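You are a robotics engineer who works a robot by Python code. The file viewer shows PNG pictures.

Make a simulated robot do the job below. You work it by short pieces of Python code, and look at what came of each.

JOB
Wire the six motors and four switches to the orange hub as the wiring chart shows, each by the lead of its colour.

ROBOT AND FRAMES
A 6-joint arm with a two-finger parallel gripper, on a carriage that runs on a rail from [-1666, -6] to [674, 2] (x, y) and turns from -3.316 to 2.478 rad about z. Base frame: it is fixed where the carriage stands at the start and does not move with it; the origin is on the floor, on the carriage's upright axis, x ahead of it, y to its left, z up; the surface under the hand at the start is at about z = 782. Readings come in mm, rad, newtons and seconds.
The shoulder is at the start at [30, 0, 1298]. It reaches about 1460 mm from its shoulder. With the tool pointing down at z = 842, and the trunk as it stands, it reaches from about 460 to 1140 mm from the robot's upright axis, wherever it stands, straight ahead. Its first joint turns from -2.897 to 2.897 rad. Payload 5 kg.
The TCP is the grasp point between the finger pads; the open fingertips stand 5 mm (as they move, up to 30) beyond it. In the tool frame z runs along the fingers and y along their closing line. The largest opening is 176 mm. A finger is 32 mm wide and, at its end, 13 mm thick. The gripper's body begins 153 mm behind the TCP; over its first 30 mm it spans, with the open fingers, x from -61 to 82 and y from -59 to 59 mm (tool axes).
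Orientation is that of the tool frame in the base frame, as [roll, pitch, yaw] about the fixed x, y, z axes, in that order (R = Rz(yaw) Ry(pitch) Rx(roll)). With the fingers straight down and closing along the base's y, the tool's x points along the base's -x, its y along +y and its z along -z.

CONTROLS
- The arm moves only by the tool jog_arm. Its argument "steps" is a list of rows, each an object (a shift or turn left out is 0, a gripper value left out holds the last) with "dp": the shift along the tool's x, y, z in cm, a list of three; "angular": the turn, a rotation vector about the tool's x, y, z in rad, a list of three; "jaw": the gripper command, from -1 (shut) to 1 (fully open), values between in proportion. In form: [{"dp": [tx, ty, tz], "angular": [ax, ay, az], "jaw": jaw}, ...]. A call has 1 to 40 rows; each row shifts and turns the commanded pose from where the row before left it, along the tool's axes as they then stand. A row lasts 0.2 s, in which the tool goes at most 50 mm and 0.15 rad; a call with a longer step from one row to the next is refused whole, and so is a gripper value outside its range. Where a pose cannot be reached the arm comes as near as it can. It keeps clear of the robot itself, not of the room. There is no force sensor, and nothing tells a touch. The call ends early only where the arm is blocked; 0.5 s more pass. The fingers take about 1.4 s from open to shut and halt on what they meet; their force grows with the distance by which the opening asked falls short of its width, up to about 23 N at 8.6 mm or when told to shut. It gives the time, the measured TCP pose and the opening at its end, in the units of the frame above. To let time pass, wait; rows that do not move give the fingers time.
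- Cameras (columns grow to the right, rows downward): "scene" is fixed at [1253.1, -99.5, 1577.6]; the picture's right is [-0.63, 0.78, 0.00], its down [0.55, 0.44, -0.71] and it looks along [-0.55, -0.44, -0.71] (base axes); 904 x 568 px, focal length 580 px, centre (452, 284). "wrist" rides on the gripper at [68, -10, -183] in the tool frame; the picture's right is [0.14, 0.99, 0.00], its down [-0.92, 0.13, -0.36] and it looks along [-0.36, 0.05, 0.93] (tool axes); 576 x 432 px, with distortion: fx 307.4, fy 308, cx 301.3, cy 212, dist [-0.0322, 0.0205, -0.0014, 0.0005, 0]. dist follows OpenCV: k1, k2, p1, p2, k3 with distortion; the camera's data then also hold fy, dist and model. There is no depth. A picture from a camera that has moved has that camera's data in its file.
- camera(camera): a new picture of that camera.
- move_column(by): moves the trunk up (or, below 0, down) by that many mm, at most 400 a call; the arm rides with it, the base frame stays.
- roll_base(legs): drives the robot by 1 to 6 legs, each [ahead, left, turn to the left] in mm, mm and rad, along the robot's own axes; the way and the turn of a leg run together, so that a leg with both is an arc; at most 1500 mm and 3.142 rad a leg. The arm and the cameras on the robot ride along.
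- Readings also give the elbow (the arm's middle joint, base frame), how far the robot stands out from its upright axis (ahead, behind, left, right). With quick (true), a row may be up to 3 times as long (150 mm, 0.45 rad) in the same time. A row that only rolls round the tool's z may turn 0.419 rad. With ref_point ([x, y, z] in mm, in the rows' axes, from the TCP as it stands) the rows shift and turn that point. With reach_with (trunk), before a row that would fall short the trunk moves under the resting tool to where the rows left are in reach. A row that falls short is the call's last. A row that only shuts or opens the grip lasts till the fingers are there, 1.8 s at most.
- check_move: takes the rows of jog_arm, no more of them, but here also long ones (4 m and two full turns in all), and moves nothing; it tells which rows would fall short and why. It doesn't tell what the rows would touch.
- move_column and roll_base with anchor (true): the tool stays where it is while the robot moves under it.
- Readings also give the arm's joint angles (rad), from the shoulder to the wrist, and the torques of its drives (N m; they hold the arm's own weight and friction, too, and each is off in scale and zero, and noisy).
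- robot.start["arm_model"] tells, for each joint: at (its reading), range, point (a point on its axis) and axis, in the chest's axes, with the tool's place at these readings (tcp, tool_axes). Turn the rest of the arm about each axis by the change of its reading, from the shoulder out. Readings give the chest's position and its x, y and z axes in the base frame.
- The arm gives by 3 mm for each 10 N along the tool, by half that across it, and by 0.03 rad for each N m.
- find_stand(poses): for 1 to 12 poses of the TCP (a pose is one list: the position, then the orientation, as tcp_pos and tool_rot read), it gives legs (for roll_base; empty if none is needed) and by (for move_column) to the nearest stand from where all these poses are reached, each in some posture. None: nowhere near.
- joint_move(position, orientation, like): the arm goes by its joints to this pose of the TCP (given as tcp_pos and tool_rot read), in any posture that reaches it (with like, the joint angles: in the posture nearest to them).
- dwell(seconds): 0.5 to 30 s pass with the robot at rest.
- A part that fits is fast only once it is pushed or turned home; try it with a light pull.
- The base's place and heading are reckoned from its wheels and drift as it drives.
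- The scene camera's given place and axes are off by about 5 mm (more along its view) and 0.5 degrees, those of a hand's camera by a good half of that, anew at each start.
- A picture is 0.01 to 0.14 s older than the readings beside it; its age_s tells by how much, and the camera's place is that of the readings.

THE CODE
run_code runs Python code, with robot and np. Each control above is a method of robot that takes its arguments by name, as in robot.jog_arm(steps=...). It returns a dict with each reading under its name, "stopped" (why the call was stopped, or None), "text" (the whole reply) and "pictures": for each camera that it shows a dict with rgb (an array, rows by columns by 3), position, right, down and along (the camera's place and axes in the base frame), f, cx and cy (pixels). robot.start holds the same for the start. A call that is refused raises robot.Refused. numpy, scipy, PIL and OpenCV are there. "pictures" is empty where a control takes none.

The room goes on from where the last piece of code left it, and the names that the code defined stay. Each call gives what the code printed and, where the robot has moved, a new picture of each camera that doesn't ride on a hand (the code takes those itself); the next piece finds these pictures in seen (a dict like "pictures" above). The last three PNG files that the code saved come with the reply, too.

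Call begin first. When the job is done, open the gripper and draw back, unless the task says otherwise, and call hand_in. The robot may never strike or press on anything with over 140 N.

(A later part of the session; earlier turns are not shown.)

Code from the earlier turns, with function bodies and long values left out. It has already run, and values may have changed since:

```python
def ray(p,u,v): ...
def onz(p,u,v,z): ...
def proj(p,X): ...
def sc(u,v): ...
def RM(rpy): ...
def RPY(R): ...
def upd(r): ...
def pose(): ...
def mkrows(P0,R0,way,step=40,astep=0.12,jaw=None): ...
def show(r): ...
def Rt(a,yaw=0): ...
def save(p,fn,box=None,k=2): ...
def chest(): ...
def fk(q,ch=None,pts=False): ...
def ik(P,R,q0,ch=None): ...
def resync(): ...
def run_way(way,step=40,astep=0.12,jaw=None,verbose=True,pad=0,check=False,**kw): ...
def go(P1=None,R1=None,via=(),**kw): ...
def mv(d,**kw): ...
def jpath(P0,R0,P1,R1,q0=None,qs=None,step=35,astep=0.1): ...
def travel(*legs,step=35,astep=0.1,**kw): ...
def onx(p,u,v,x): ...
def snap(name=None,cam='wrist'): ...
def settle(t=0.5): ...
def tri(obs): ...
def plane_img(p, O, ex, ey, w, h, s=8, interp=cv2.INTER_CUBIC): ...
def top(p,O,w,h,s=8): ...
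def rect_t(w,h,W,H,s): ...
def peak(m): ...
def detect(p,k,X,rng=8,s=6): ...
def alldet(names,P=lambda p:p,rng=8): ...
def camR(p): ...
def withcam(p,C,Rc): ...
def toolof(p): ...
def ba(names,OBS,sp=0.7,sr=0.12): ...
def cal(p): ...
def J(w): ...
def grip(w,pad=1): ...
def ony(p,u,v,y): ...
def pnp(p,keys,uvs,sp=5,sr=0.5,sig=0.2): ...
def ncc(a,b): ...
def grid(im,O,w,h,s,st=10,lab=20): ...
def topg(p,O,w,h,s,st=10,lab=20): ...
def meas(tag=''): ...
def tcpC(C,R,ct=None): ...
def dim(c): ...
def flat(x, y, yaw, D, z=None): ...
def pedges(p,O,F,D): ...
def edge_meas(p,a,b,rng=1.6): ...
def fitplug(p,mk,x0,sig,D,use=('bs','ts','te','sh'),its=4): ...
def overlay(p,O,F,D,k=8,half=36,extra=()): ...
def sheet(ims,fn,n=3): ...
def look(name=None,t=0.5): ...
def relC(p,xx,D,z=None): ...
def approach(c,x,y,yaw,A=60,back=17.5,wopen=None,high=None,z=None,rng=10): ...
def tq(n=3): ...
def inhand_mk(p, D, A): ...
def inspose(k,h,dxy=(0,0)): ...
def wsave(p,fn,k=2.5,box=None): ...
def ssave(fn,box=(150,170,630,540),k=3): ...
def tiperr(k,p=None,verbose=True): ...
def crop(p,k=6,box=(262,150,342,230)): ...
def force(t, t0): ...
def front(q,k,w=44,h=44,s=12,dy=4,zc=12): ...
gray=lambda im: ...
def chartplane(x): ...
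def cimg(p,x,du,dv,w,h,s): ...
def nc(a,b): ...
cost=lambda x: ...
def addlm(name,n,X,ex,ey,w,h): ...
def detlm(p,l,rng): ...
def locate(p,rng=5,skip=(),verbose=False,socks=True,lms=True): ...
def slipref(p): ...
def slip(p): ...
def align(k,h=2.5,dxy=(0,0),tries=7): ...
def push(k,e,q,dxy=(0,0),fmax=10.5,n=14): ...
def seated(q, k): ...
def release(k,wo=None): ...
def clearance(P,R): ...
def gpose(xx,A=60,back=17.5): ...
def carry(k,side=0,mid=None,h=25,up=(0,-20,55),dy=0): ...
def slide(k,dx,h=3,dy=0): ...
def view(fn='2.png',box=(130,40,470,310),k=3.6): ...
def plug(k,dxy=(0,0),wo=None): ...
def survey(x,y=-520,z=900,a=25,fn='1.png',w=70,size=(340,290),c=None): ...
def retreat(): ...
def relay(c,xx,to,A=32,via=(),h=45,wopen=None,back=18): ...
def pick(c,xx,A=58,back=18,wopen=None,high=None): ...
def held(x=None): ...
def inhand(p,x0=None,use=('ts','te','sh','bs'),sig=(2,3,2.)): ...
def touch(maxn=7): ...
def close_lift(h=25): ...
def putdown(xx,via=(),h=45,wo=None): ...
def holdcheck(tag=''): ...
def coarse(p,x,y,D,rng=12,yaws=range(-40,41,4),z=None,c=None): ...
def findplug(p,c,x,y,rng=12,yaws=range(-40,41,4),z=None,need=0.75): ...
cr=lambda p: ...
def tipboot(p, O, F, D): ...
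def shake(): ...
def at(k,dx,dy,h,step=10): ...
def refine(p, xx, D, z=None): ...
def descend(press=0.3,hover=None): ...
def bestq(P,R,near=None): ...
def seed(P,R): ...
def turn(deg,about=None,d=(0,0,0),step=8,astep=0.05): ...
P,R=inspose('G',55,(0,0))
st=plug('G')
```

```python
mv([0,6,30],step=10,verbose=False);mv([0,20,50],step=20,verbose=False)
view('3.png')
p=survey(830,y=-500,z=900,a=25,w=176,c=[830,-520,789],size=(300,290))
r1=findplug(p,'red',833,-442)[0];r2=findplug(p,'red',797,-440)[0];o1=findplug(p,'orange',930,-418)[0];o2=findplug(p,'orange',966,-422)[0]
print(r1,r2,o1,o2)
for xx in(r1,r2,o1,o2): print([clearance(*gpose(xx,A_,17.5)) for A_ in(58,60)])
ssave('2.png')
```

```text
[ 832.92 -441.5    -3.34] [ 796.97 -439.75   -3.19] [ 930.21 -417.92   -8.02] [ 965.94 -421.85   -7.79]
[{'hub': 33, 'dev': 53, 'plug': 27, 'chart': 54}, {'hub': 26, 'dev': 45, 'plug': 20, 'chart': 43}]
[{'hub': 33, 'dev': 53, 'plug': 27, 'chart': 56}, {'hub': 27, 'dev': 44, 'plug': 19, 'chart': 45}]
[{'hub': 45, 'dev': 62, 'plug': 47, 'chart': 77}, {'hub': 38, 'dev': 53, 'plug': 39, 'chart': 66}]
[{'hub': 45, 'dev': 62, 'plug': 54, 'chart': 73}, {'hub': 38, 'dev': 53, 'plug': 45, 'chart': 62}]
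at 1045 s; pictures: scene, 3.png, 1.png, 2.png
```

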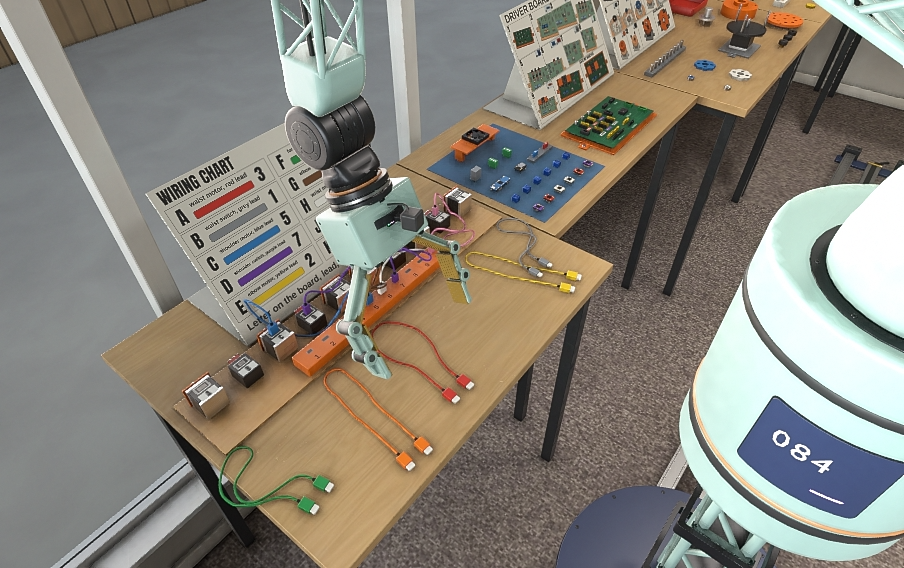

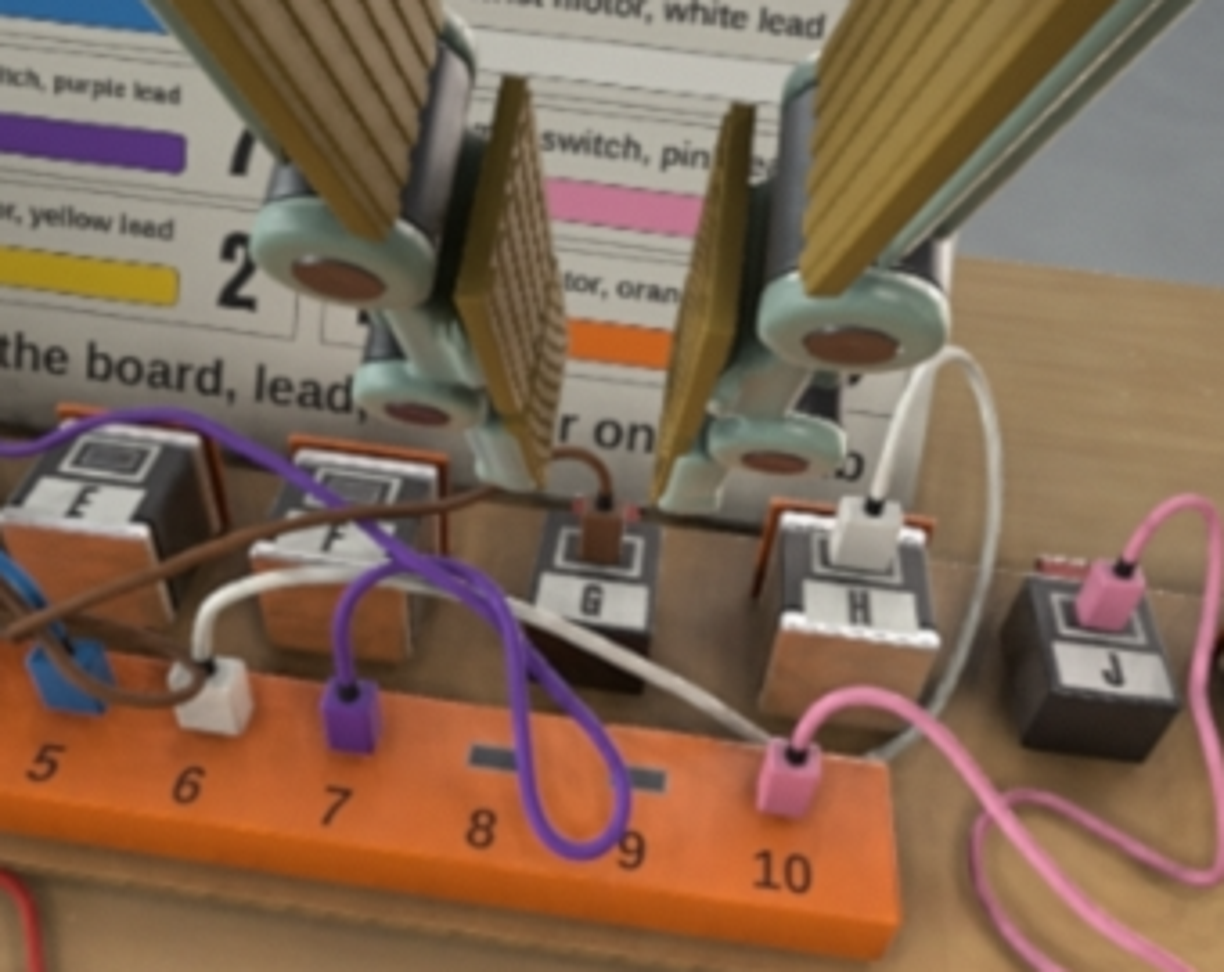

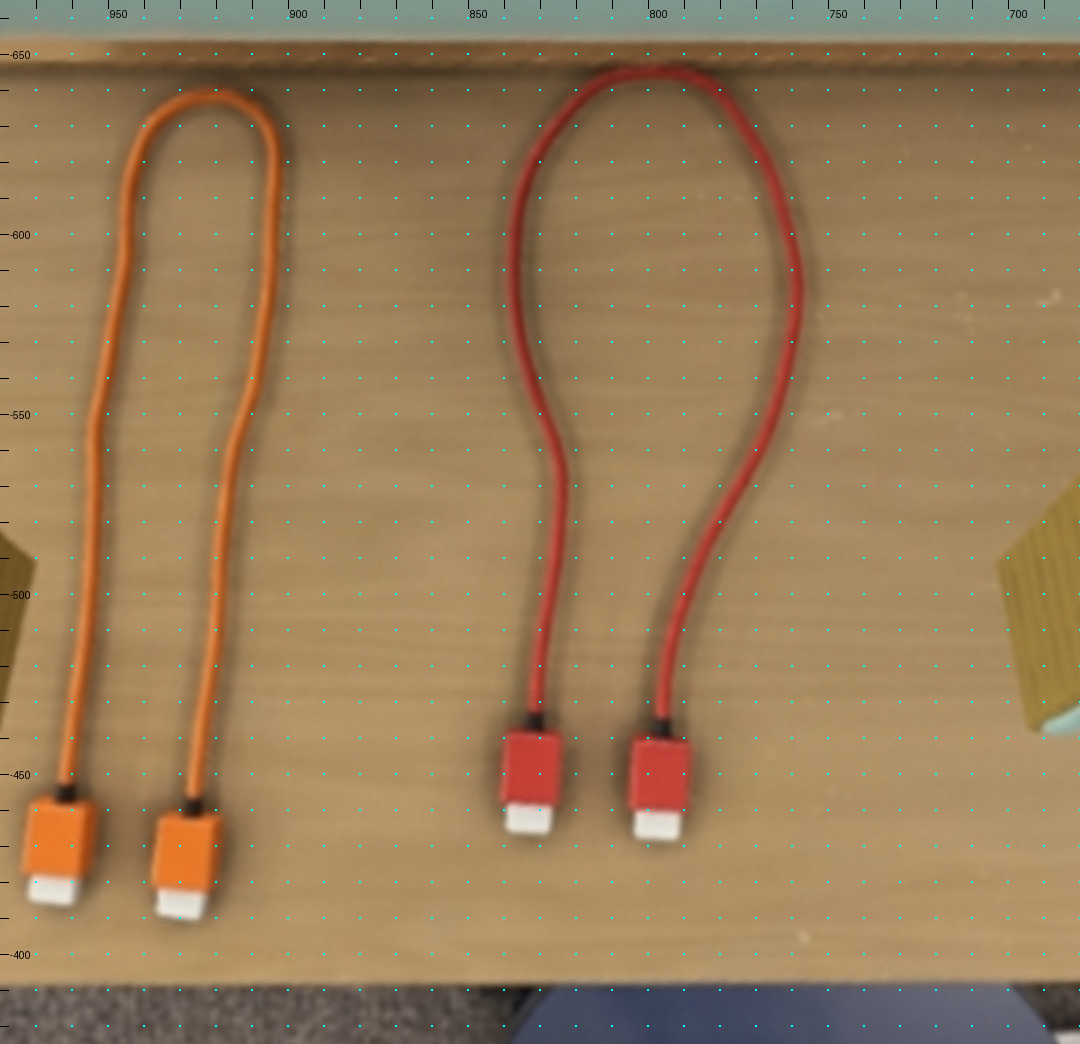

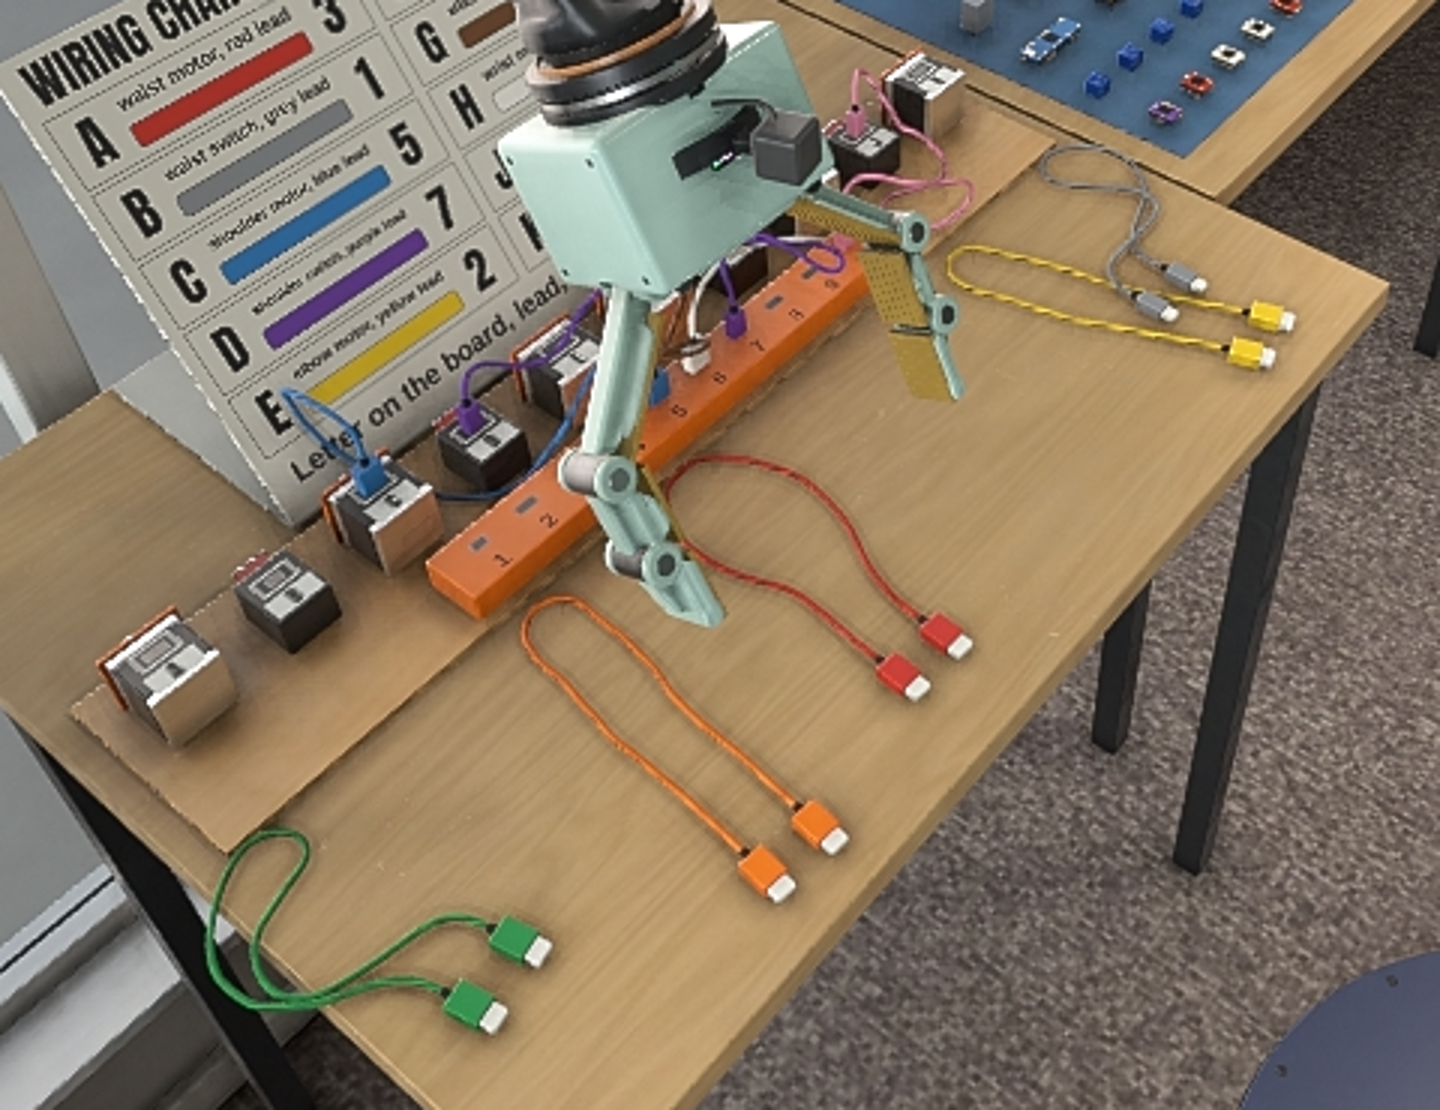

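```python
pick('red',r2,A=59,back=17.5,wopen=23)
holdcheck();shake();p=holdcheck('shaken')
ssave('2.png')
```

```text
clear {'hub': 30, 'dev': 49, 'plug': 23, 'chart': 50}
plug [ 798.03 -439.55   -3.54] score 1.19 res [0.13, 0.0, 0.1, -0.01, 0.01, -0.07, -0.03, -0.09, 0.0, 0.01] relC (array([  2.02, -15.36,  33.75]), np.float64(0.47674262211060286))
  plug [ 797.43 -441.21   -4.29] C rel [  0.5  -15.93  12.16] yaw err 0.7
  plug [ 797.49 -441.12   -2.74] C rel [ -0.18 -17.7    4.13] yaw err -1.2
  touch after 1 F [0.7 0.2 2.6]
  down: plug [ 797.44 -440.99   -2.92] C rel [  0.73 -17.91  -0.45] 0.09483734196976892 in hand [-0.65 18.27 -0.09]
  shut w 16.2 [ 0.17 18.55  0.42]
  lifted w 16.2 [ 0.13 18.58  0.1 ] [-0.05, 0.01, -0.03, 0.18, -0.23, 0.01, -0.08, 0.04]
  hold  w 16.2 u 18.62
  hold shaken w 16.2 u 18.60
at 1061 s; pictures: scene, 1.png, 2.png
```

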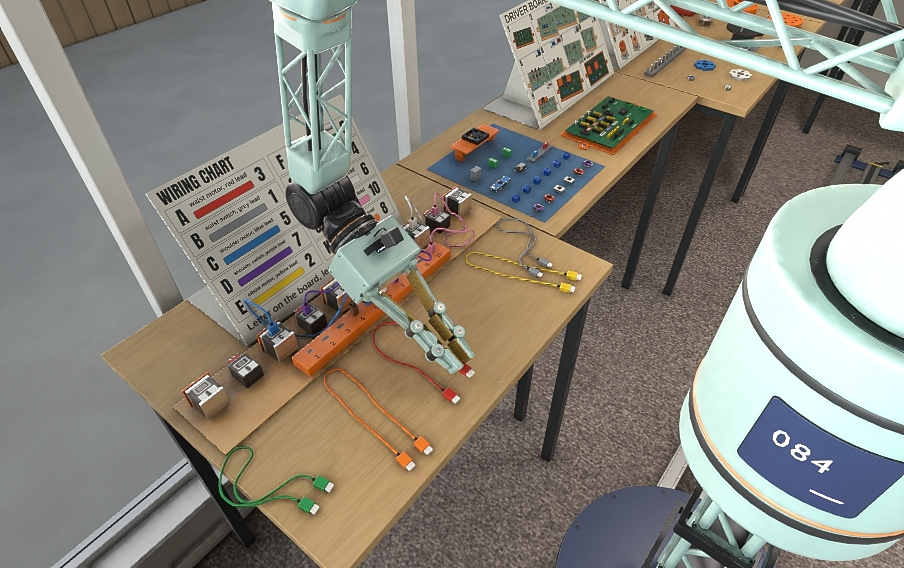

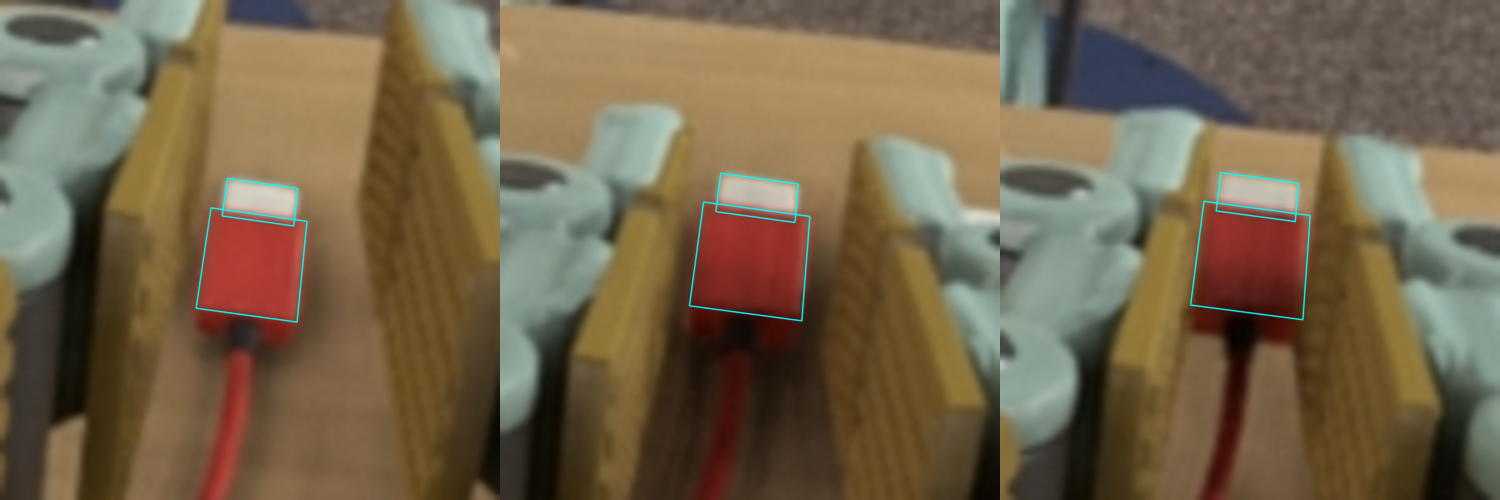

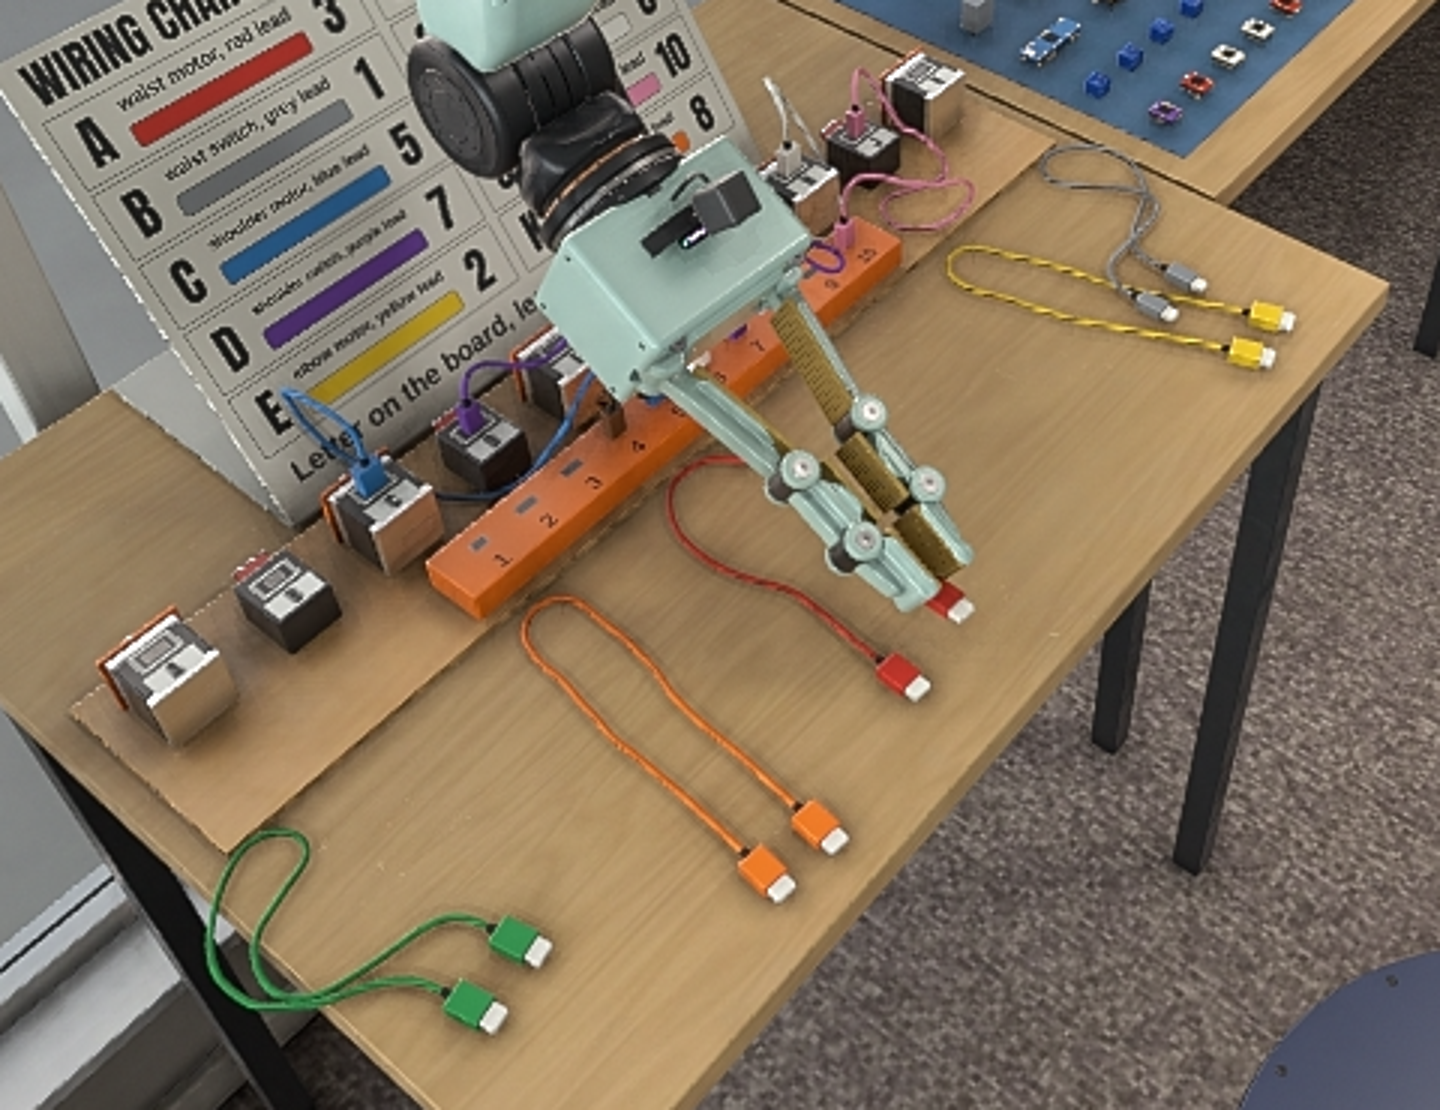

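```python
carry('3',side=25,mid=[830,-590,935],h=25)
holdcheck();view('1.png');ssave('2.png')
```

```text
hold  w 16.2 u 18.66
at 1070 s; pictures: scene, 1.png, 2.png
```

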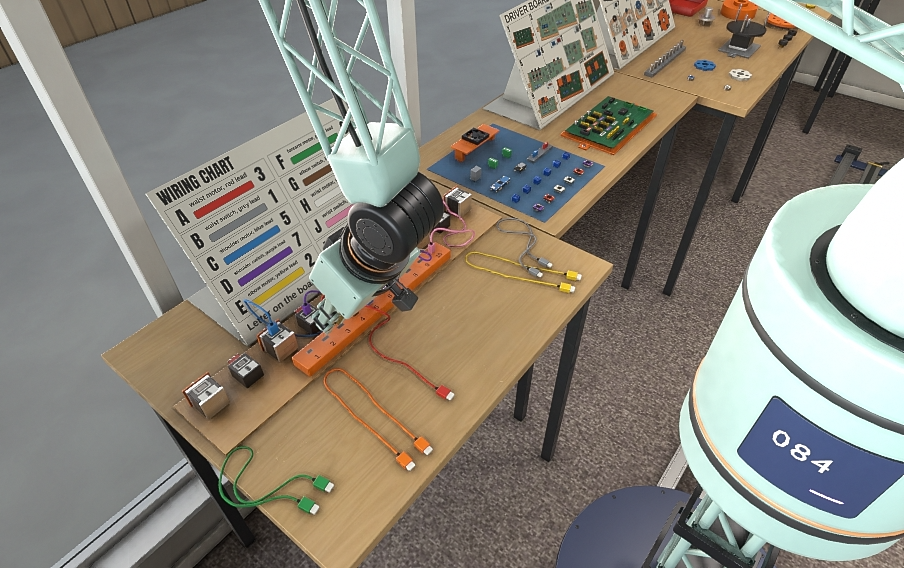

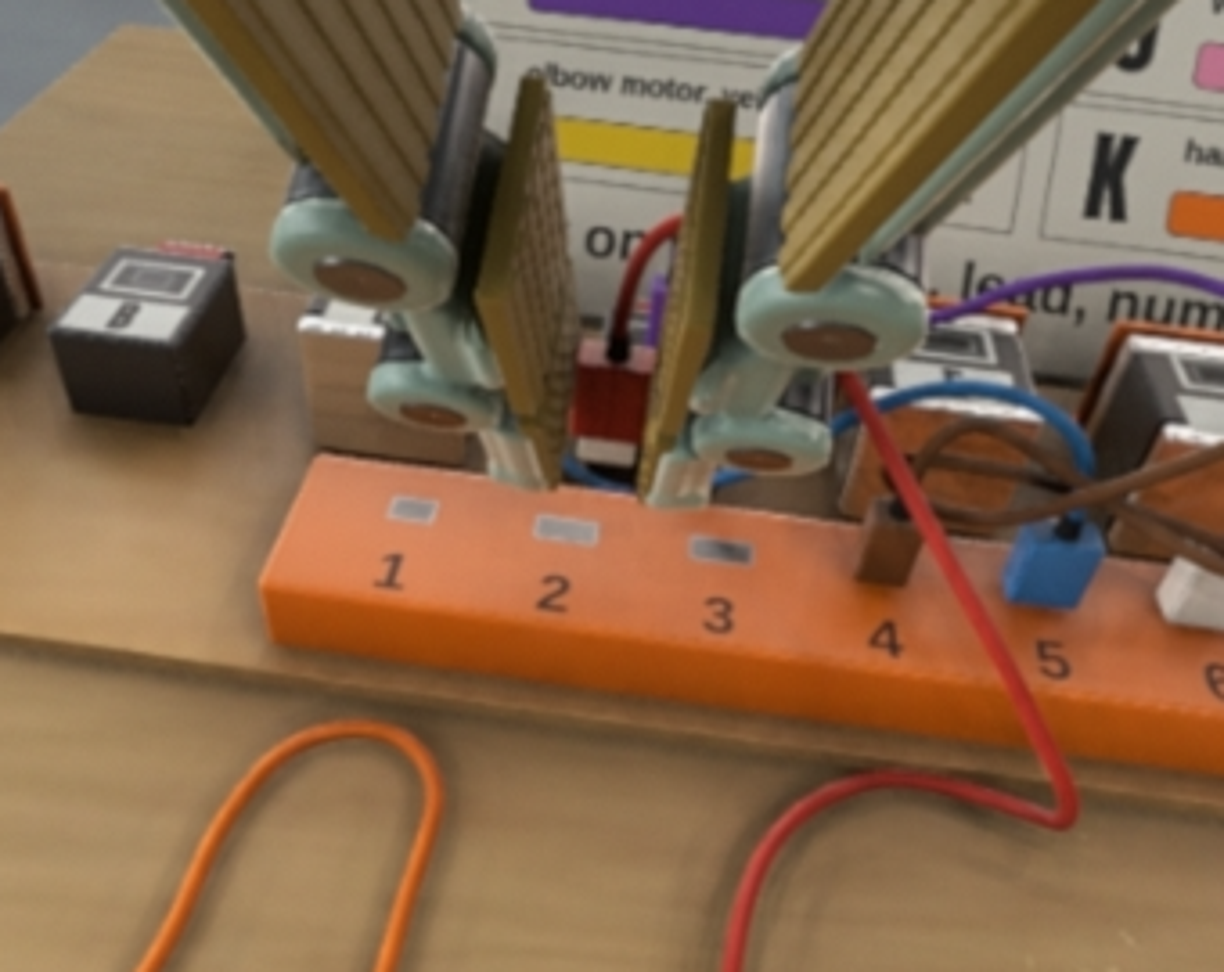

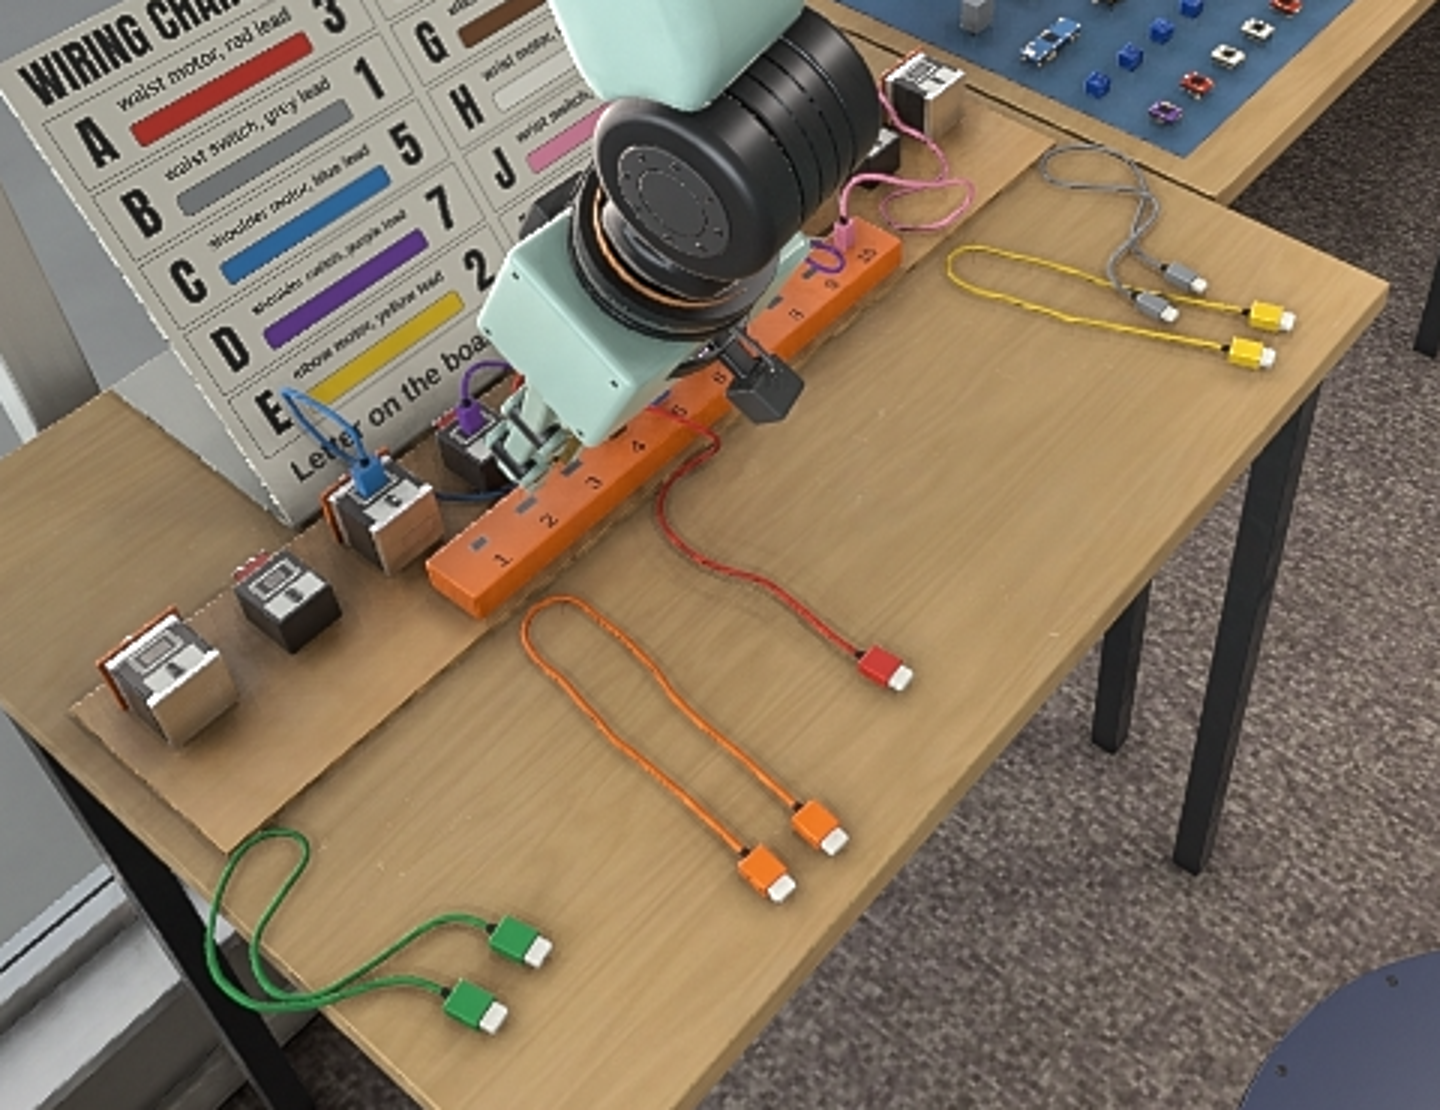

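```python
at('3',20,0,8);at('3',-2,0,5,step=6);tiperr('3');view('1.png')
```

```text
tip-socket [2.25 1.33 6.85] rot [ 0.51 -0.34 -0.09] n 13 rms 0.09 tq [-6.81, -41.43, 2.06, 6.64, 0.47, -1.1, 0.37]
at 1073 s; pictures: scene, 1.png
```

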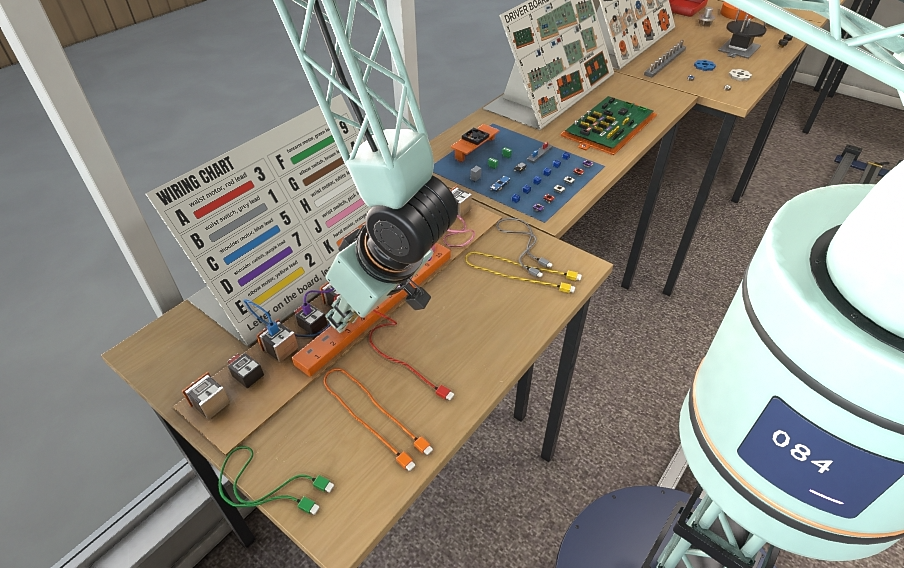

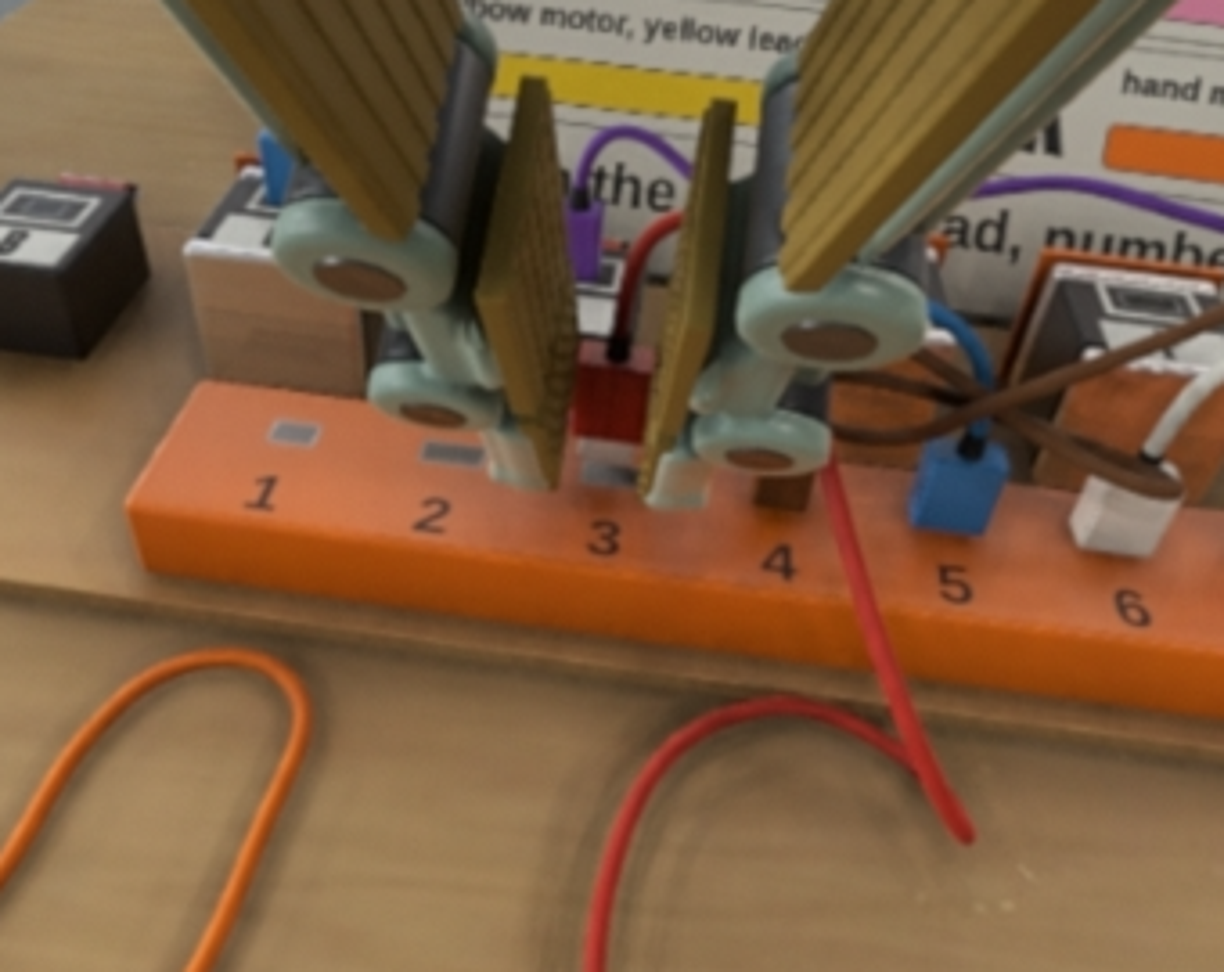

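```python
st=plug('3',wo=22);print(st)
if st=='home':
    retreat();view('3.png')
    p=survey(840,y=-500,z=900,a=25,w=176,c=[840,-520,789],size=(300,290),fn='2.png')
    r1=findplug(p,'red',833,-452,30,range(-60,61,4))[0];print(r1,[clearance(*gpose(r1,A_,17.5)) for A_ in(58,60)])
```

```text
aligned after 6 [-0.03 -0.38  2.67] rot [-0.21 -0.27 -0.07] n 13 rms 0.09
  cmd 1.2 tip [0.43 0.23 1.24] slip -0.0 (1.00) depth 1.2 F [0.4 2.  3.9] n 14
  cmd -0.3 tip [ 0.26  0.24 -0.06] slip 0.0 (1.00) depth -0.0 F [-0.5  0.3  3.5] n 14
  cmd -1.8 tip [ 0.29  0.22 -0.63] slip 0.0 (0.99) depth -0.6 F [-0.3 -0.7  2.7] n 14
  cmd -3.3 tip [ 0.17  0.28 -1.62] slip 0.0 (0.99) depth -1.6 F [1.  0.  5.1] n 14
  cmd -4.8 tip [ 0.2   0.27 -2.13] slip 0.0 (0.99) depth -2.1 F [-0.  -0.7  6.4] n 14
  cmd -6.3 tip [ 0.03  0.2  -4.16] slip 0.3 (0.93) depth -3.9 F [0.5 1.  5.3] n 14
  cmd -7.8 tip [ 0.13  0.26 -5.54] slip 0.0 (0.98) depth -5.5 F [-1.3  0.   5.2] n 14
  cmd -9.3 tip [ 0.14  0.27 -6.63] slip 0.1 (0.97) depth -6.6 F [-0.6  0.6  6.6] n 14
  cmd -10.8 tip [ 0.13  0.28 -6.86] slip 0.2 (0.94) depth -6.6 F [1.7 1.2 7.4] n 14
  cmd -12.3 tip [ 0.12  0.25 -6.92] slip 0.1 (0.97) depth -6.9 F [ 2.3  1.5 10.7] n 14
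  cmd -13.8 tip [ 0.08  0.07 -7.21] slip 0.2 (0.97) depth -7.0 F [ 2.5  1.2 14.8] n 13
  -> home
  released; seat [0.47, 3, 0.37, 18]
  seat [0.07, 6, 0.16, 18]
home
[ 834.47 -453.76    5.07] [{'hub': 30, 'dev': 44, 'plug': 19, 'chart': 44}, {'hub': 24, 'dev': 36, 'plug': 12, 'chart': 33}]
at 1109 s; pictures: scene, 1.png, 3.png, 2.png
```

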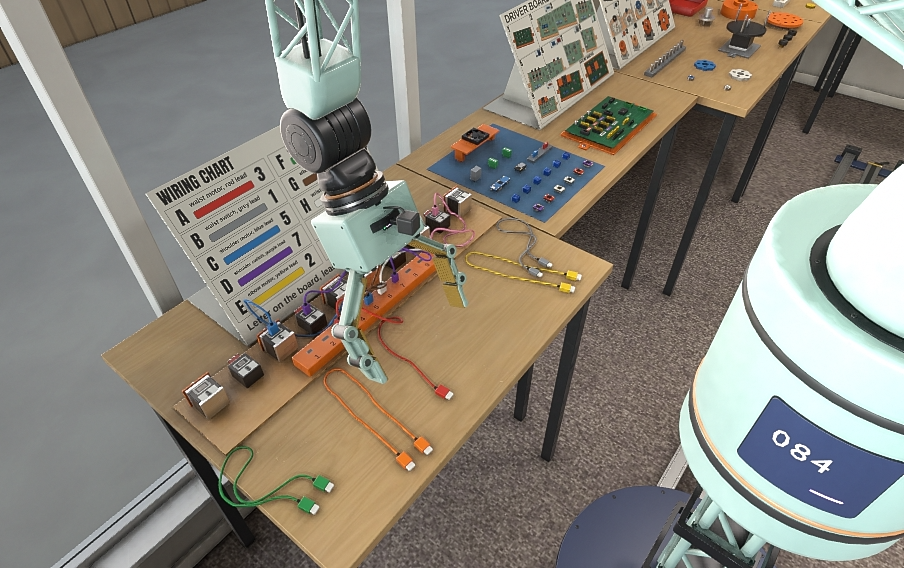

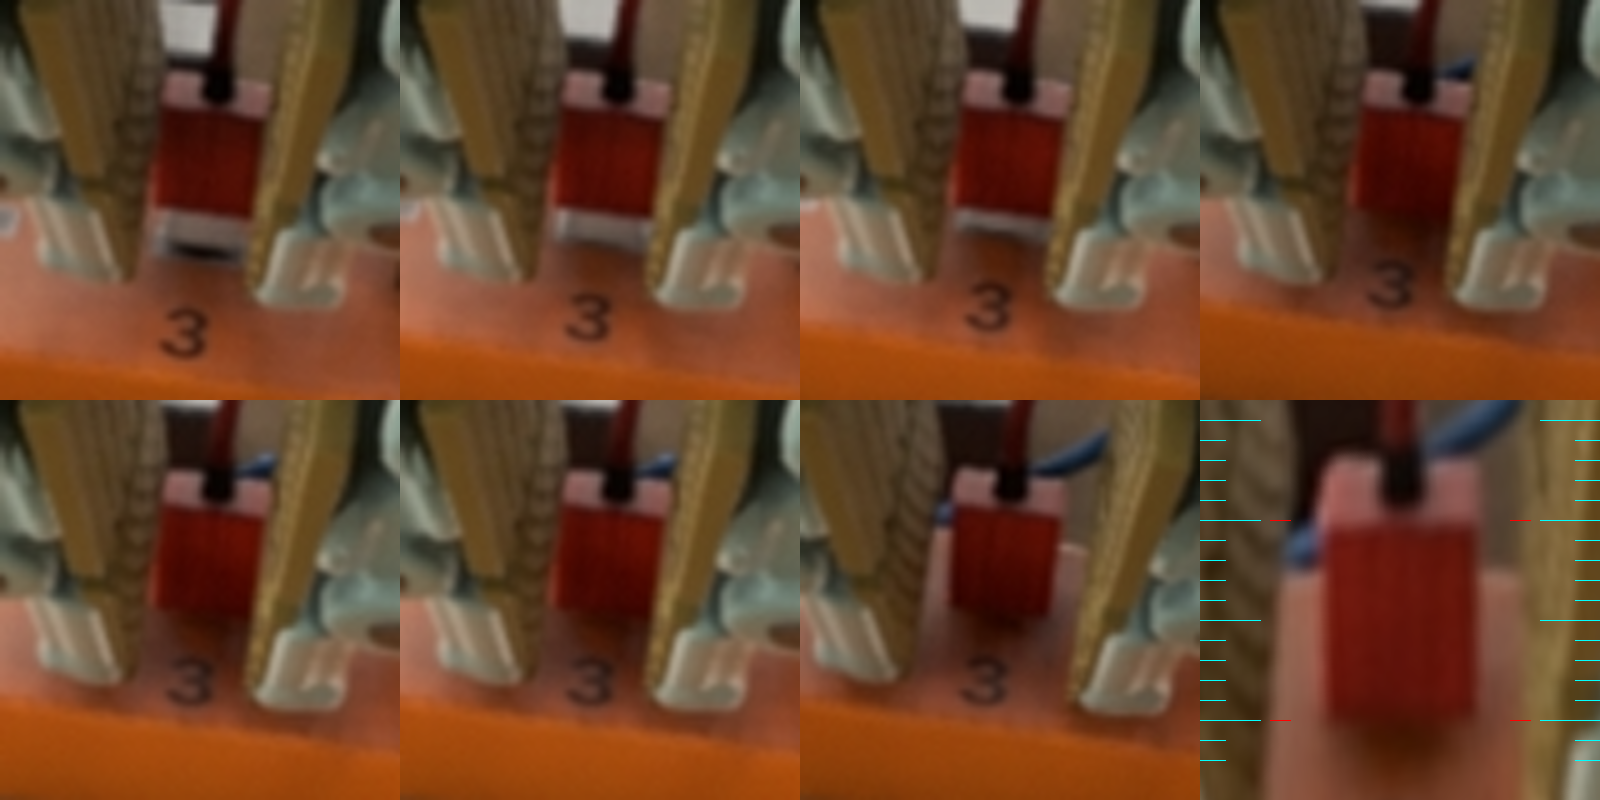

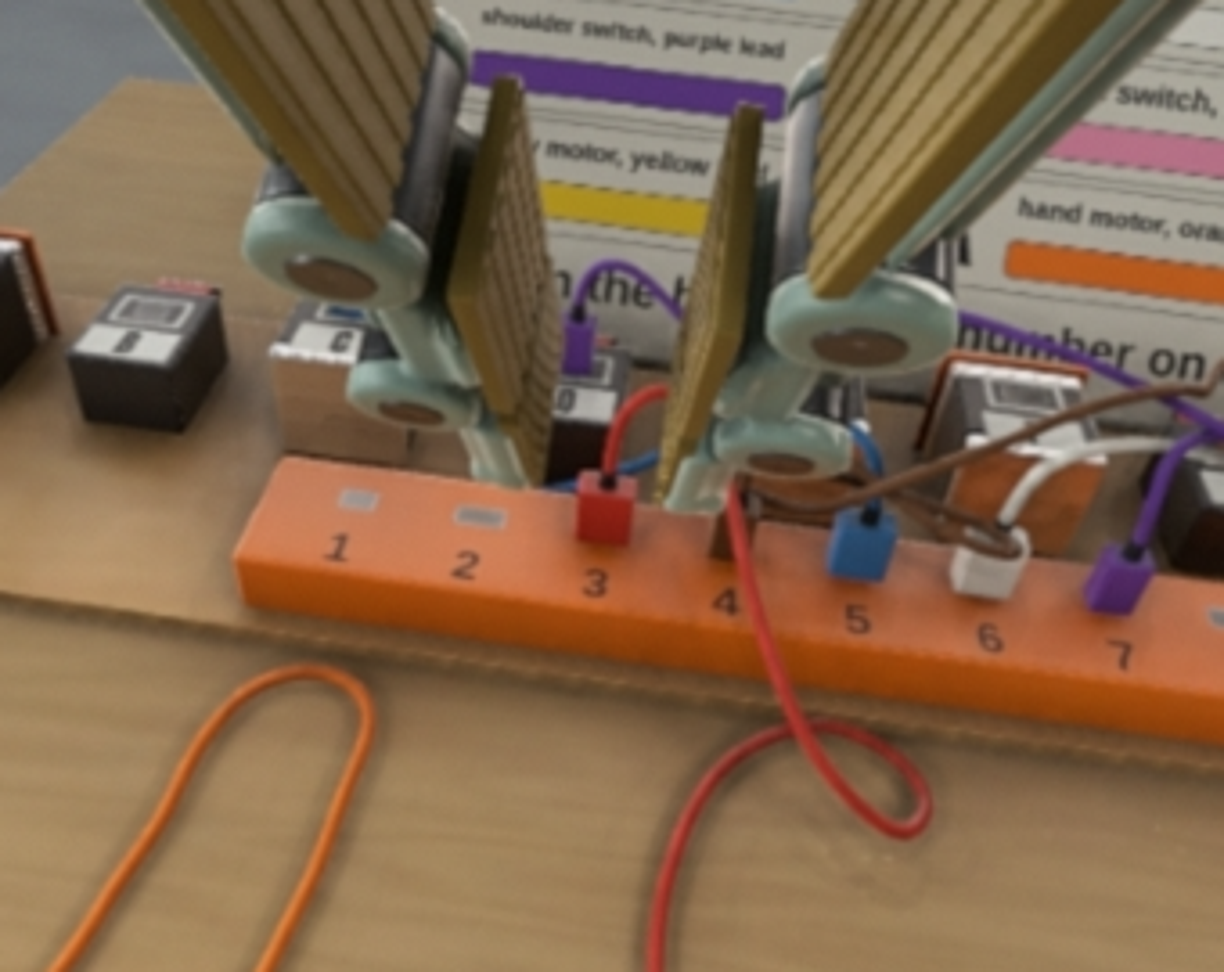

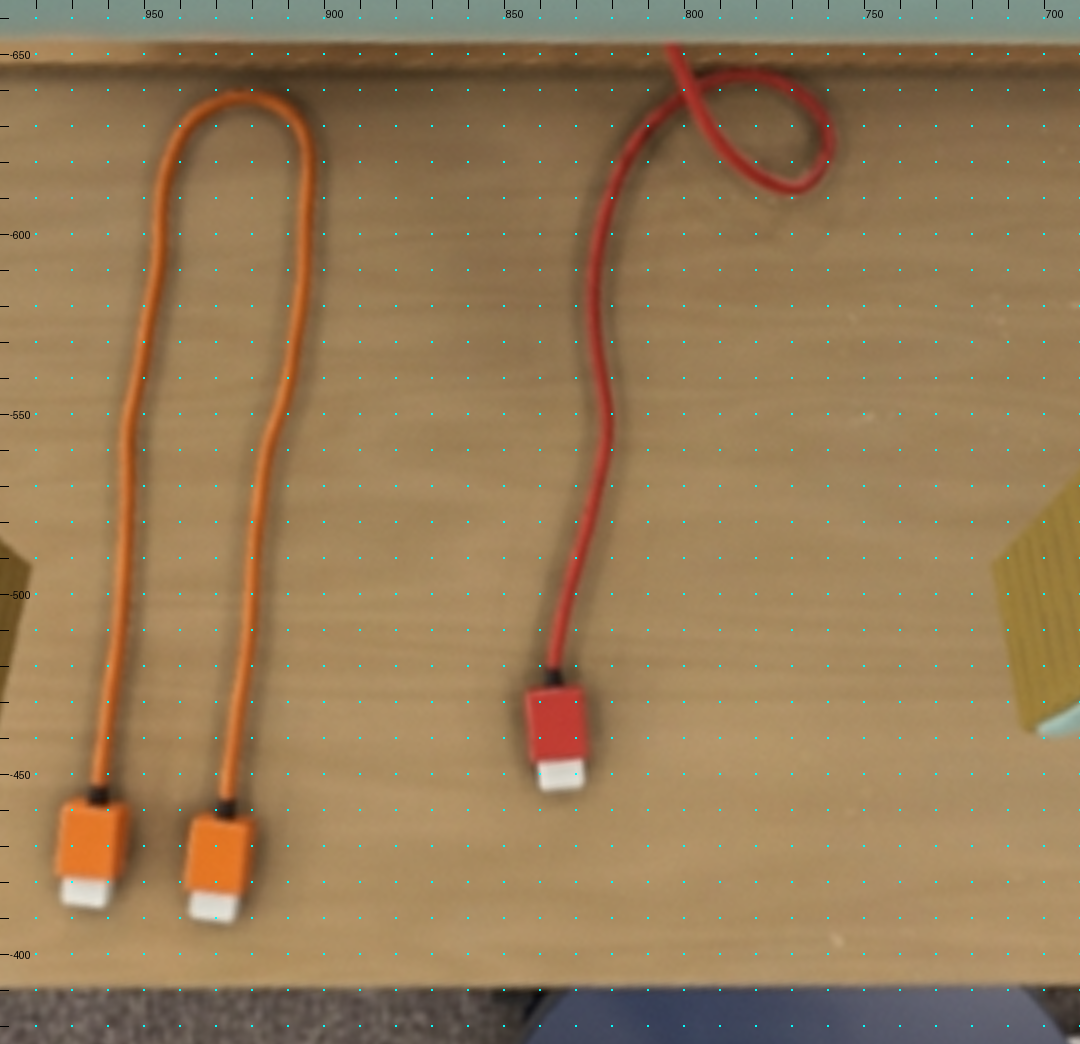

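```python
pick('red',r1,A=58,back=17.5,wopen=24)
holdcheck();shake();p=holdcheck('shaken')
P,R=inspose('A',-8);print(bestq(P,R),seed(P,R),clearance(P,R))
ssave('2.png')
```

```text
clear {'hub': 30, 'dev': 44, 'plug': 19, 'chart': 44}
plug [ 835.04 -456.09    4.69] score 1.24 res [0.17, 0.13, 0.17, 0.03, -0.03, -0.1, -0.09, -0.19, -0.07, 0.07] relC (array([  4.36, -14.82,  33.07]), np.float64(0.3293885400083328))
  plug [ 834.08 -455.18    4.57] C rel [  0.15 -16.53  13.34] yaw err 0.4
  plug [ 834.92 -455.5     5.37] C rel [ -0.81 -16.71   3.86] yaw err -0.8
  touch after 2 F [ 0.6 -0.1  3.3]
  down: plug [ 834.94 -456.35    4.83] C rel [  0.54 -17.78  -0.04] 0.5117859465449657 in hand [-0.36 17.79 -0.48]
  shut w 16.1 [ 0.31 18.36 -0.23]
  lifted w 16.1 [ 0.27 18.37 -0.2 ] [-0.08, -0.23, 0.05, -0.05, 0.41, 0.02, -0.24, -0.11, 0.07]
  hold  w 16.1 u 18.45
  hold shaken w 16.1 u 18.43
[array([ 0.93,  1.13,  0.  ,  1.95,  0.68, -0.51, -0.07])] [np.float64(1.0657286088696651), 1.0, 0, 2.1, 0, -0.9, 0] {'hub': 113, 'dev': 45, 'plug': 98, 'chart': 99}
at 1128 s; pictures: scene, 1.png, 2.png
```

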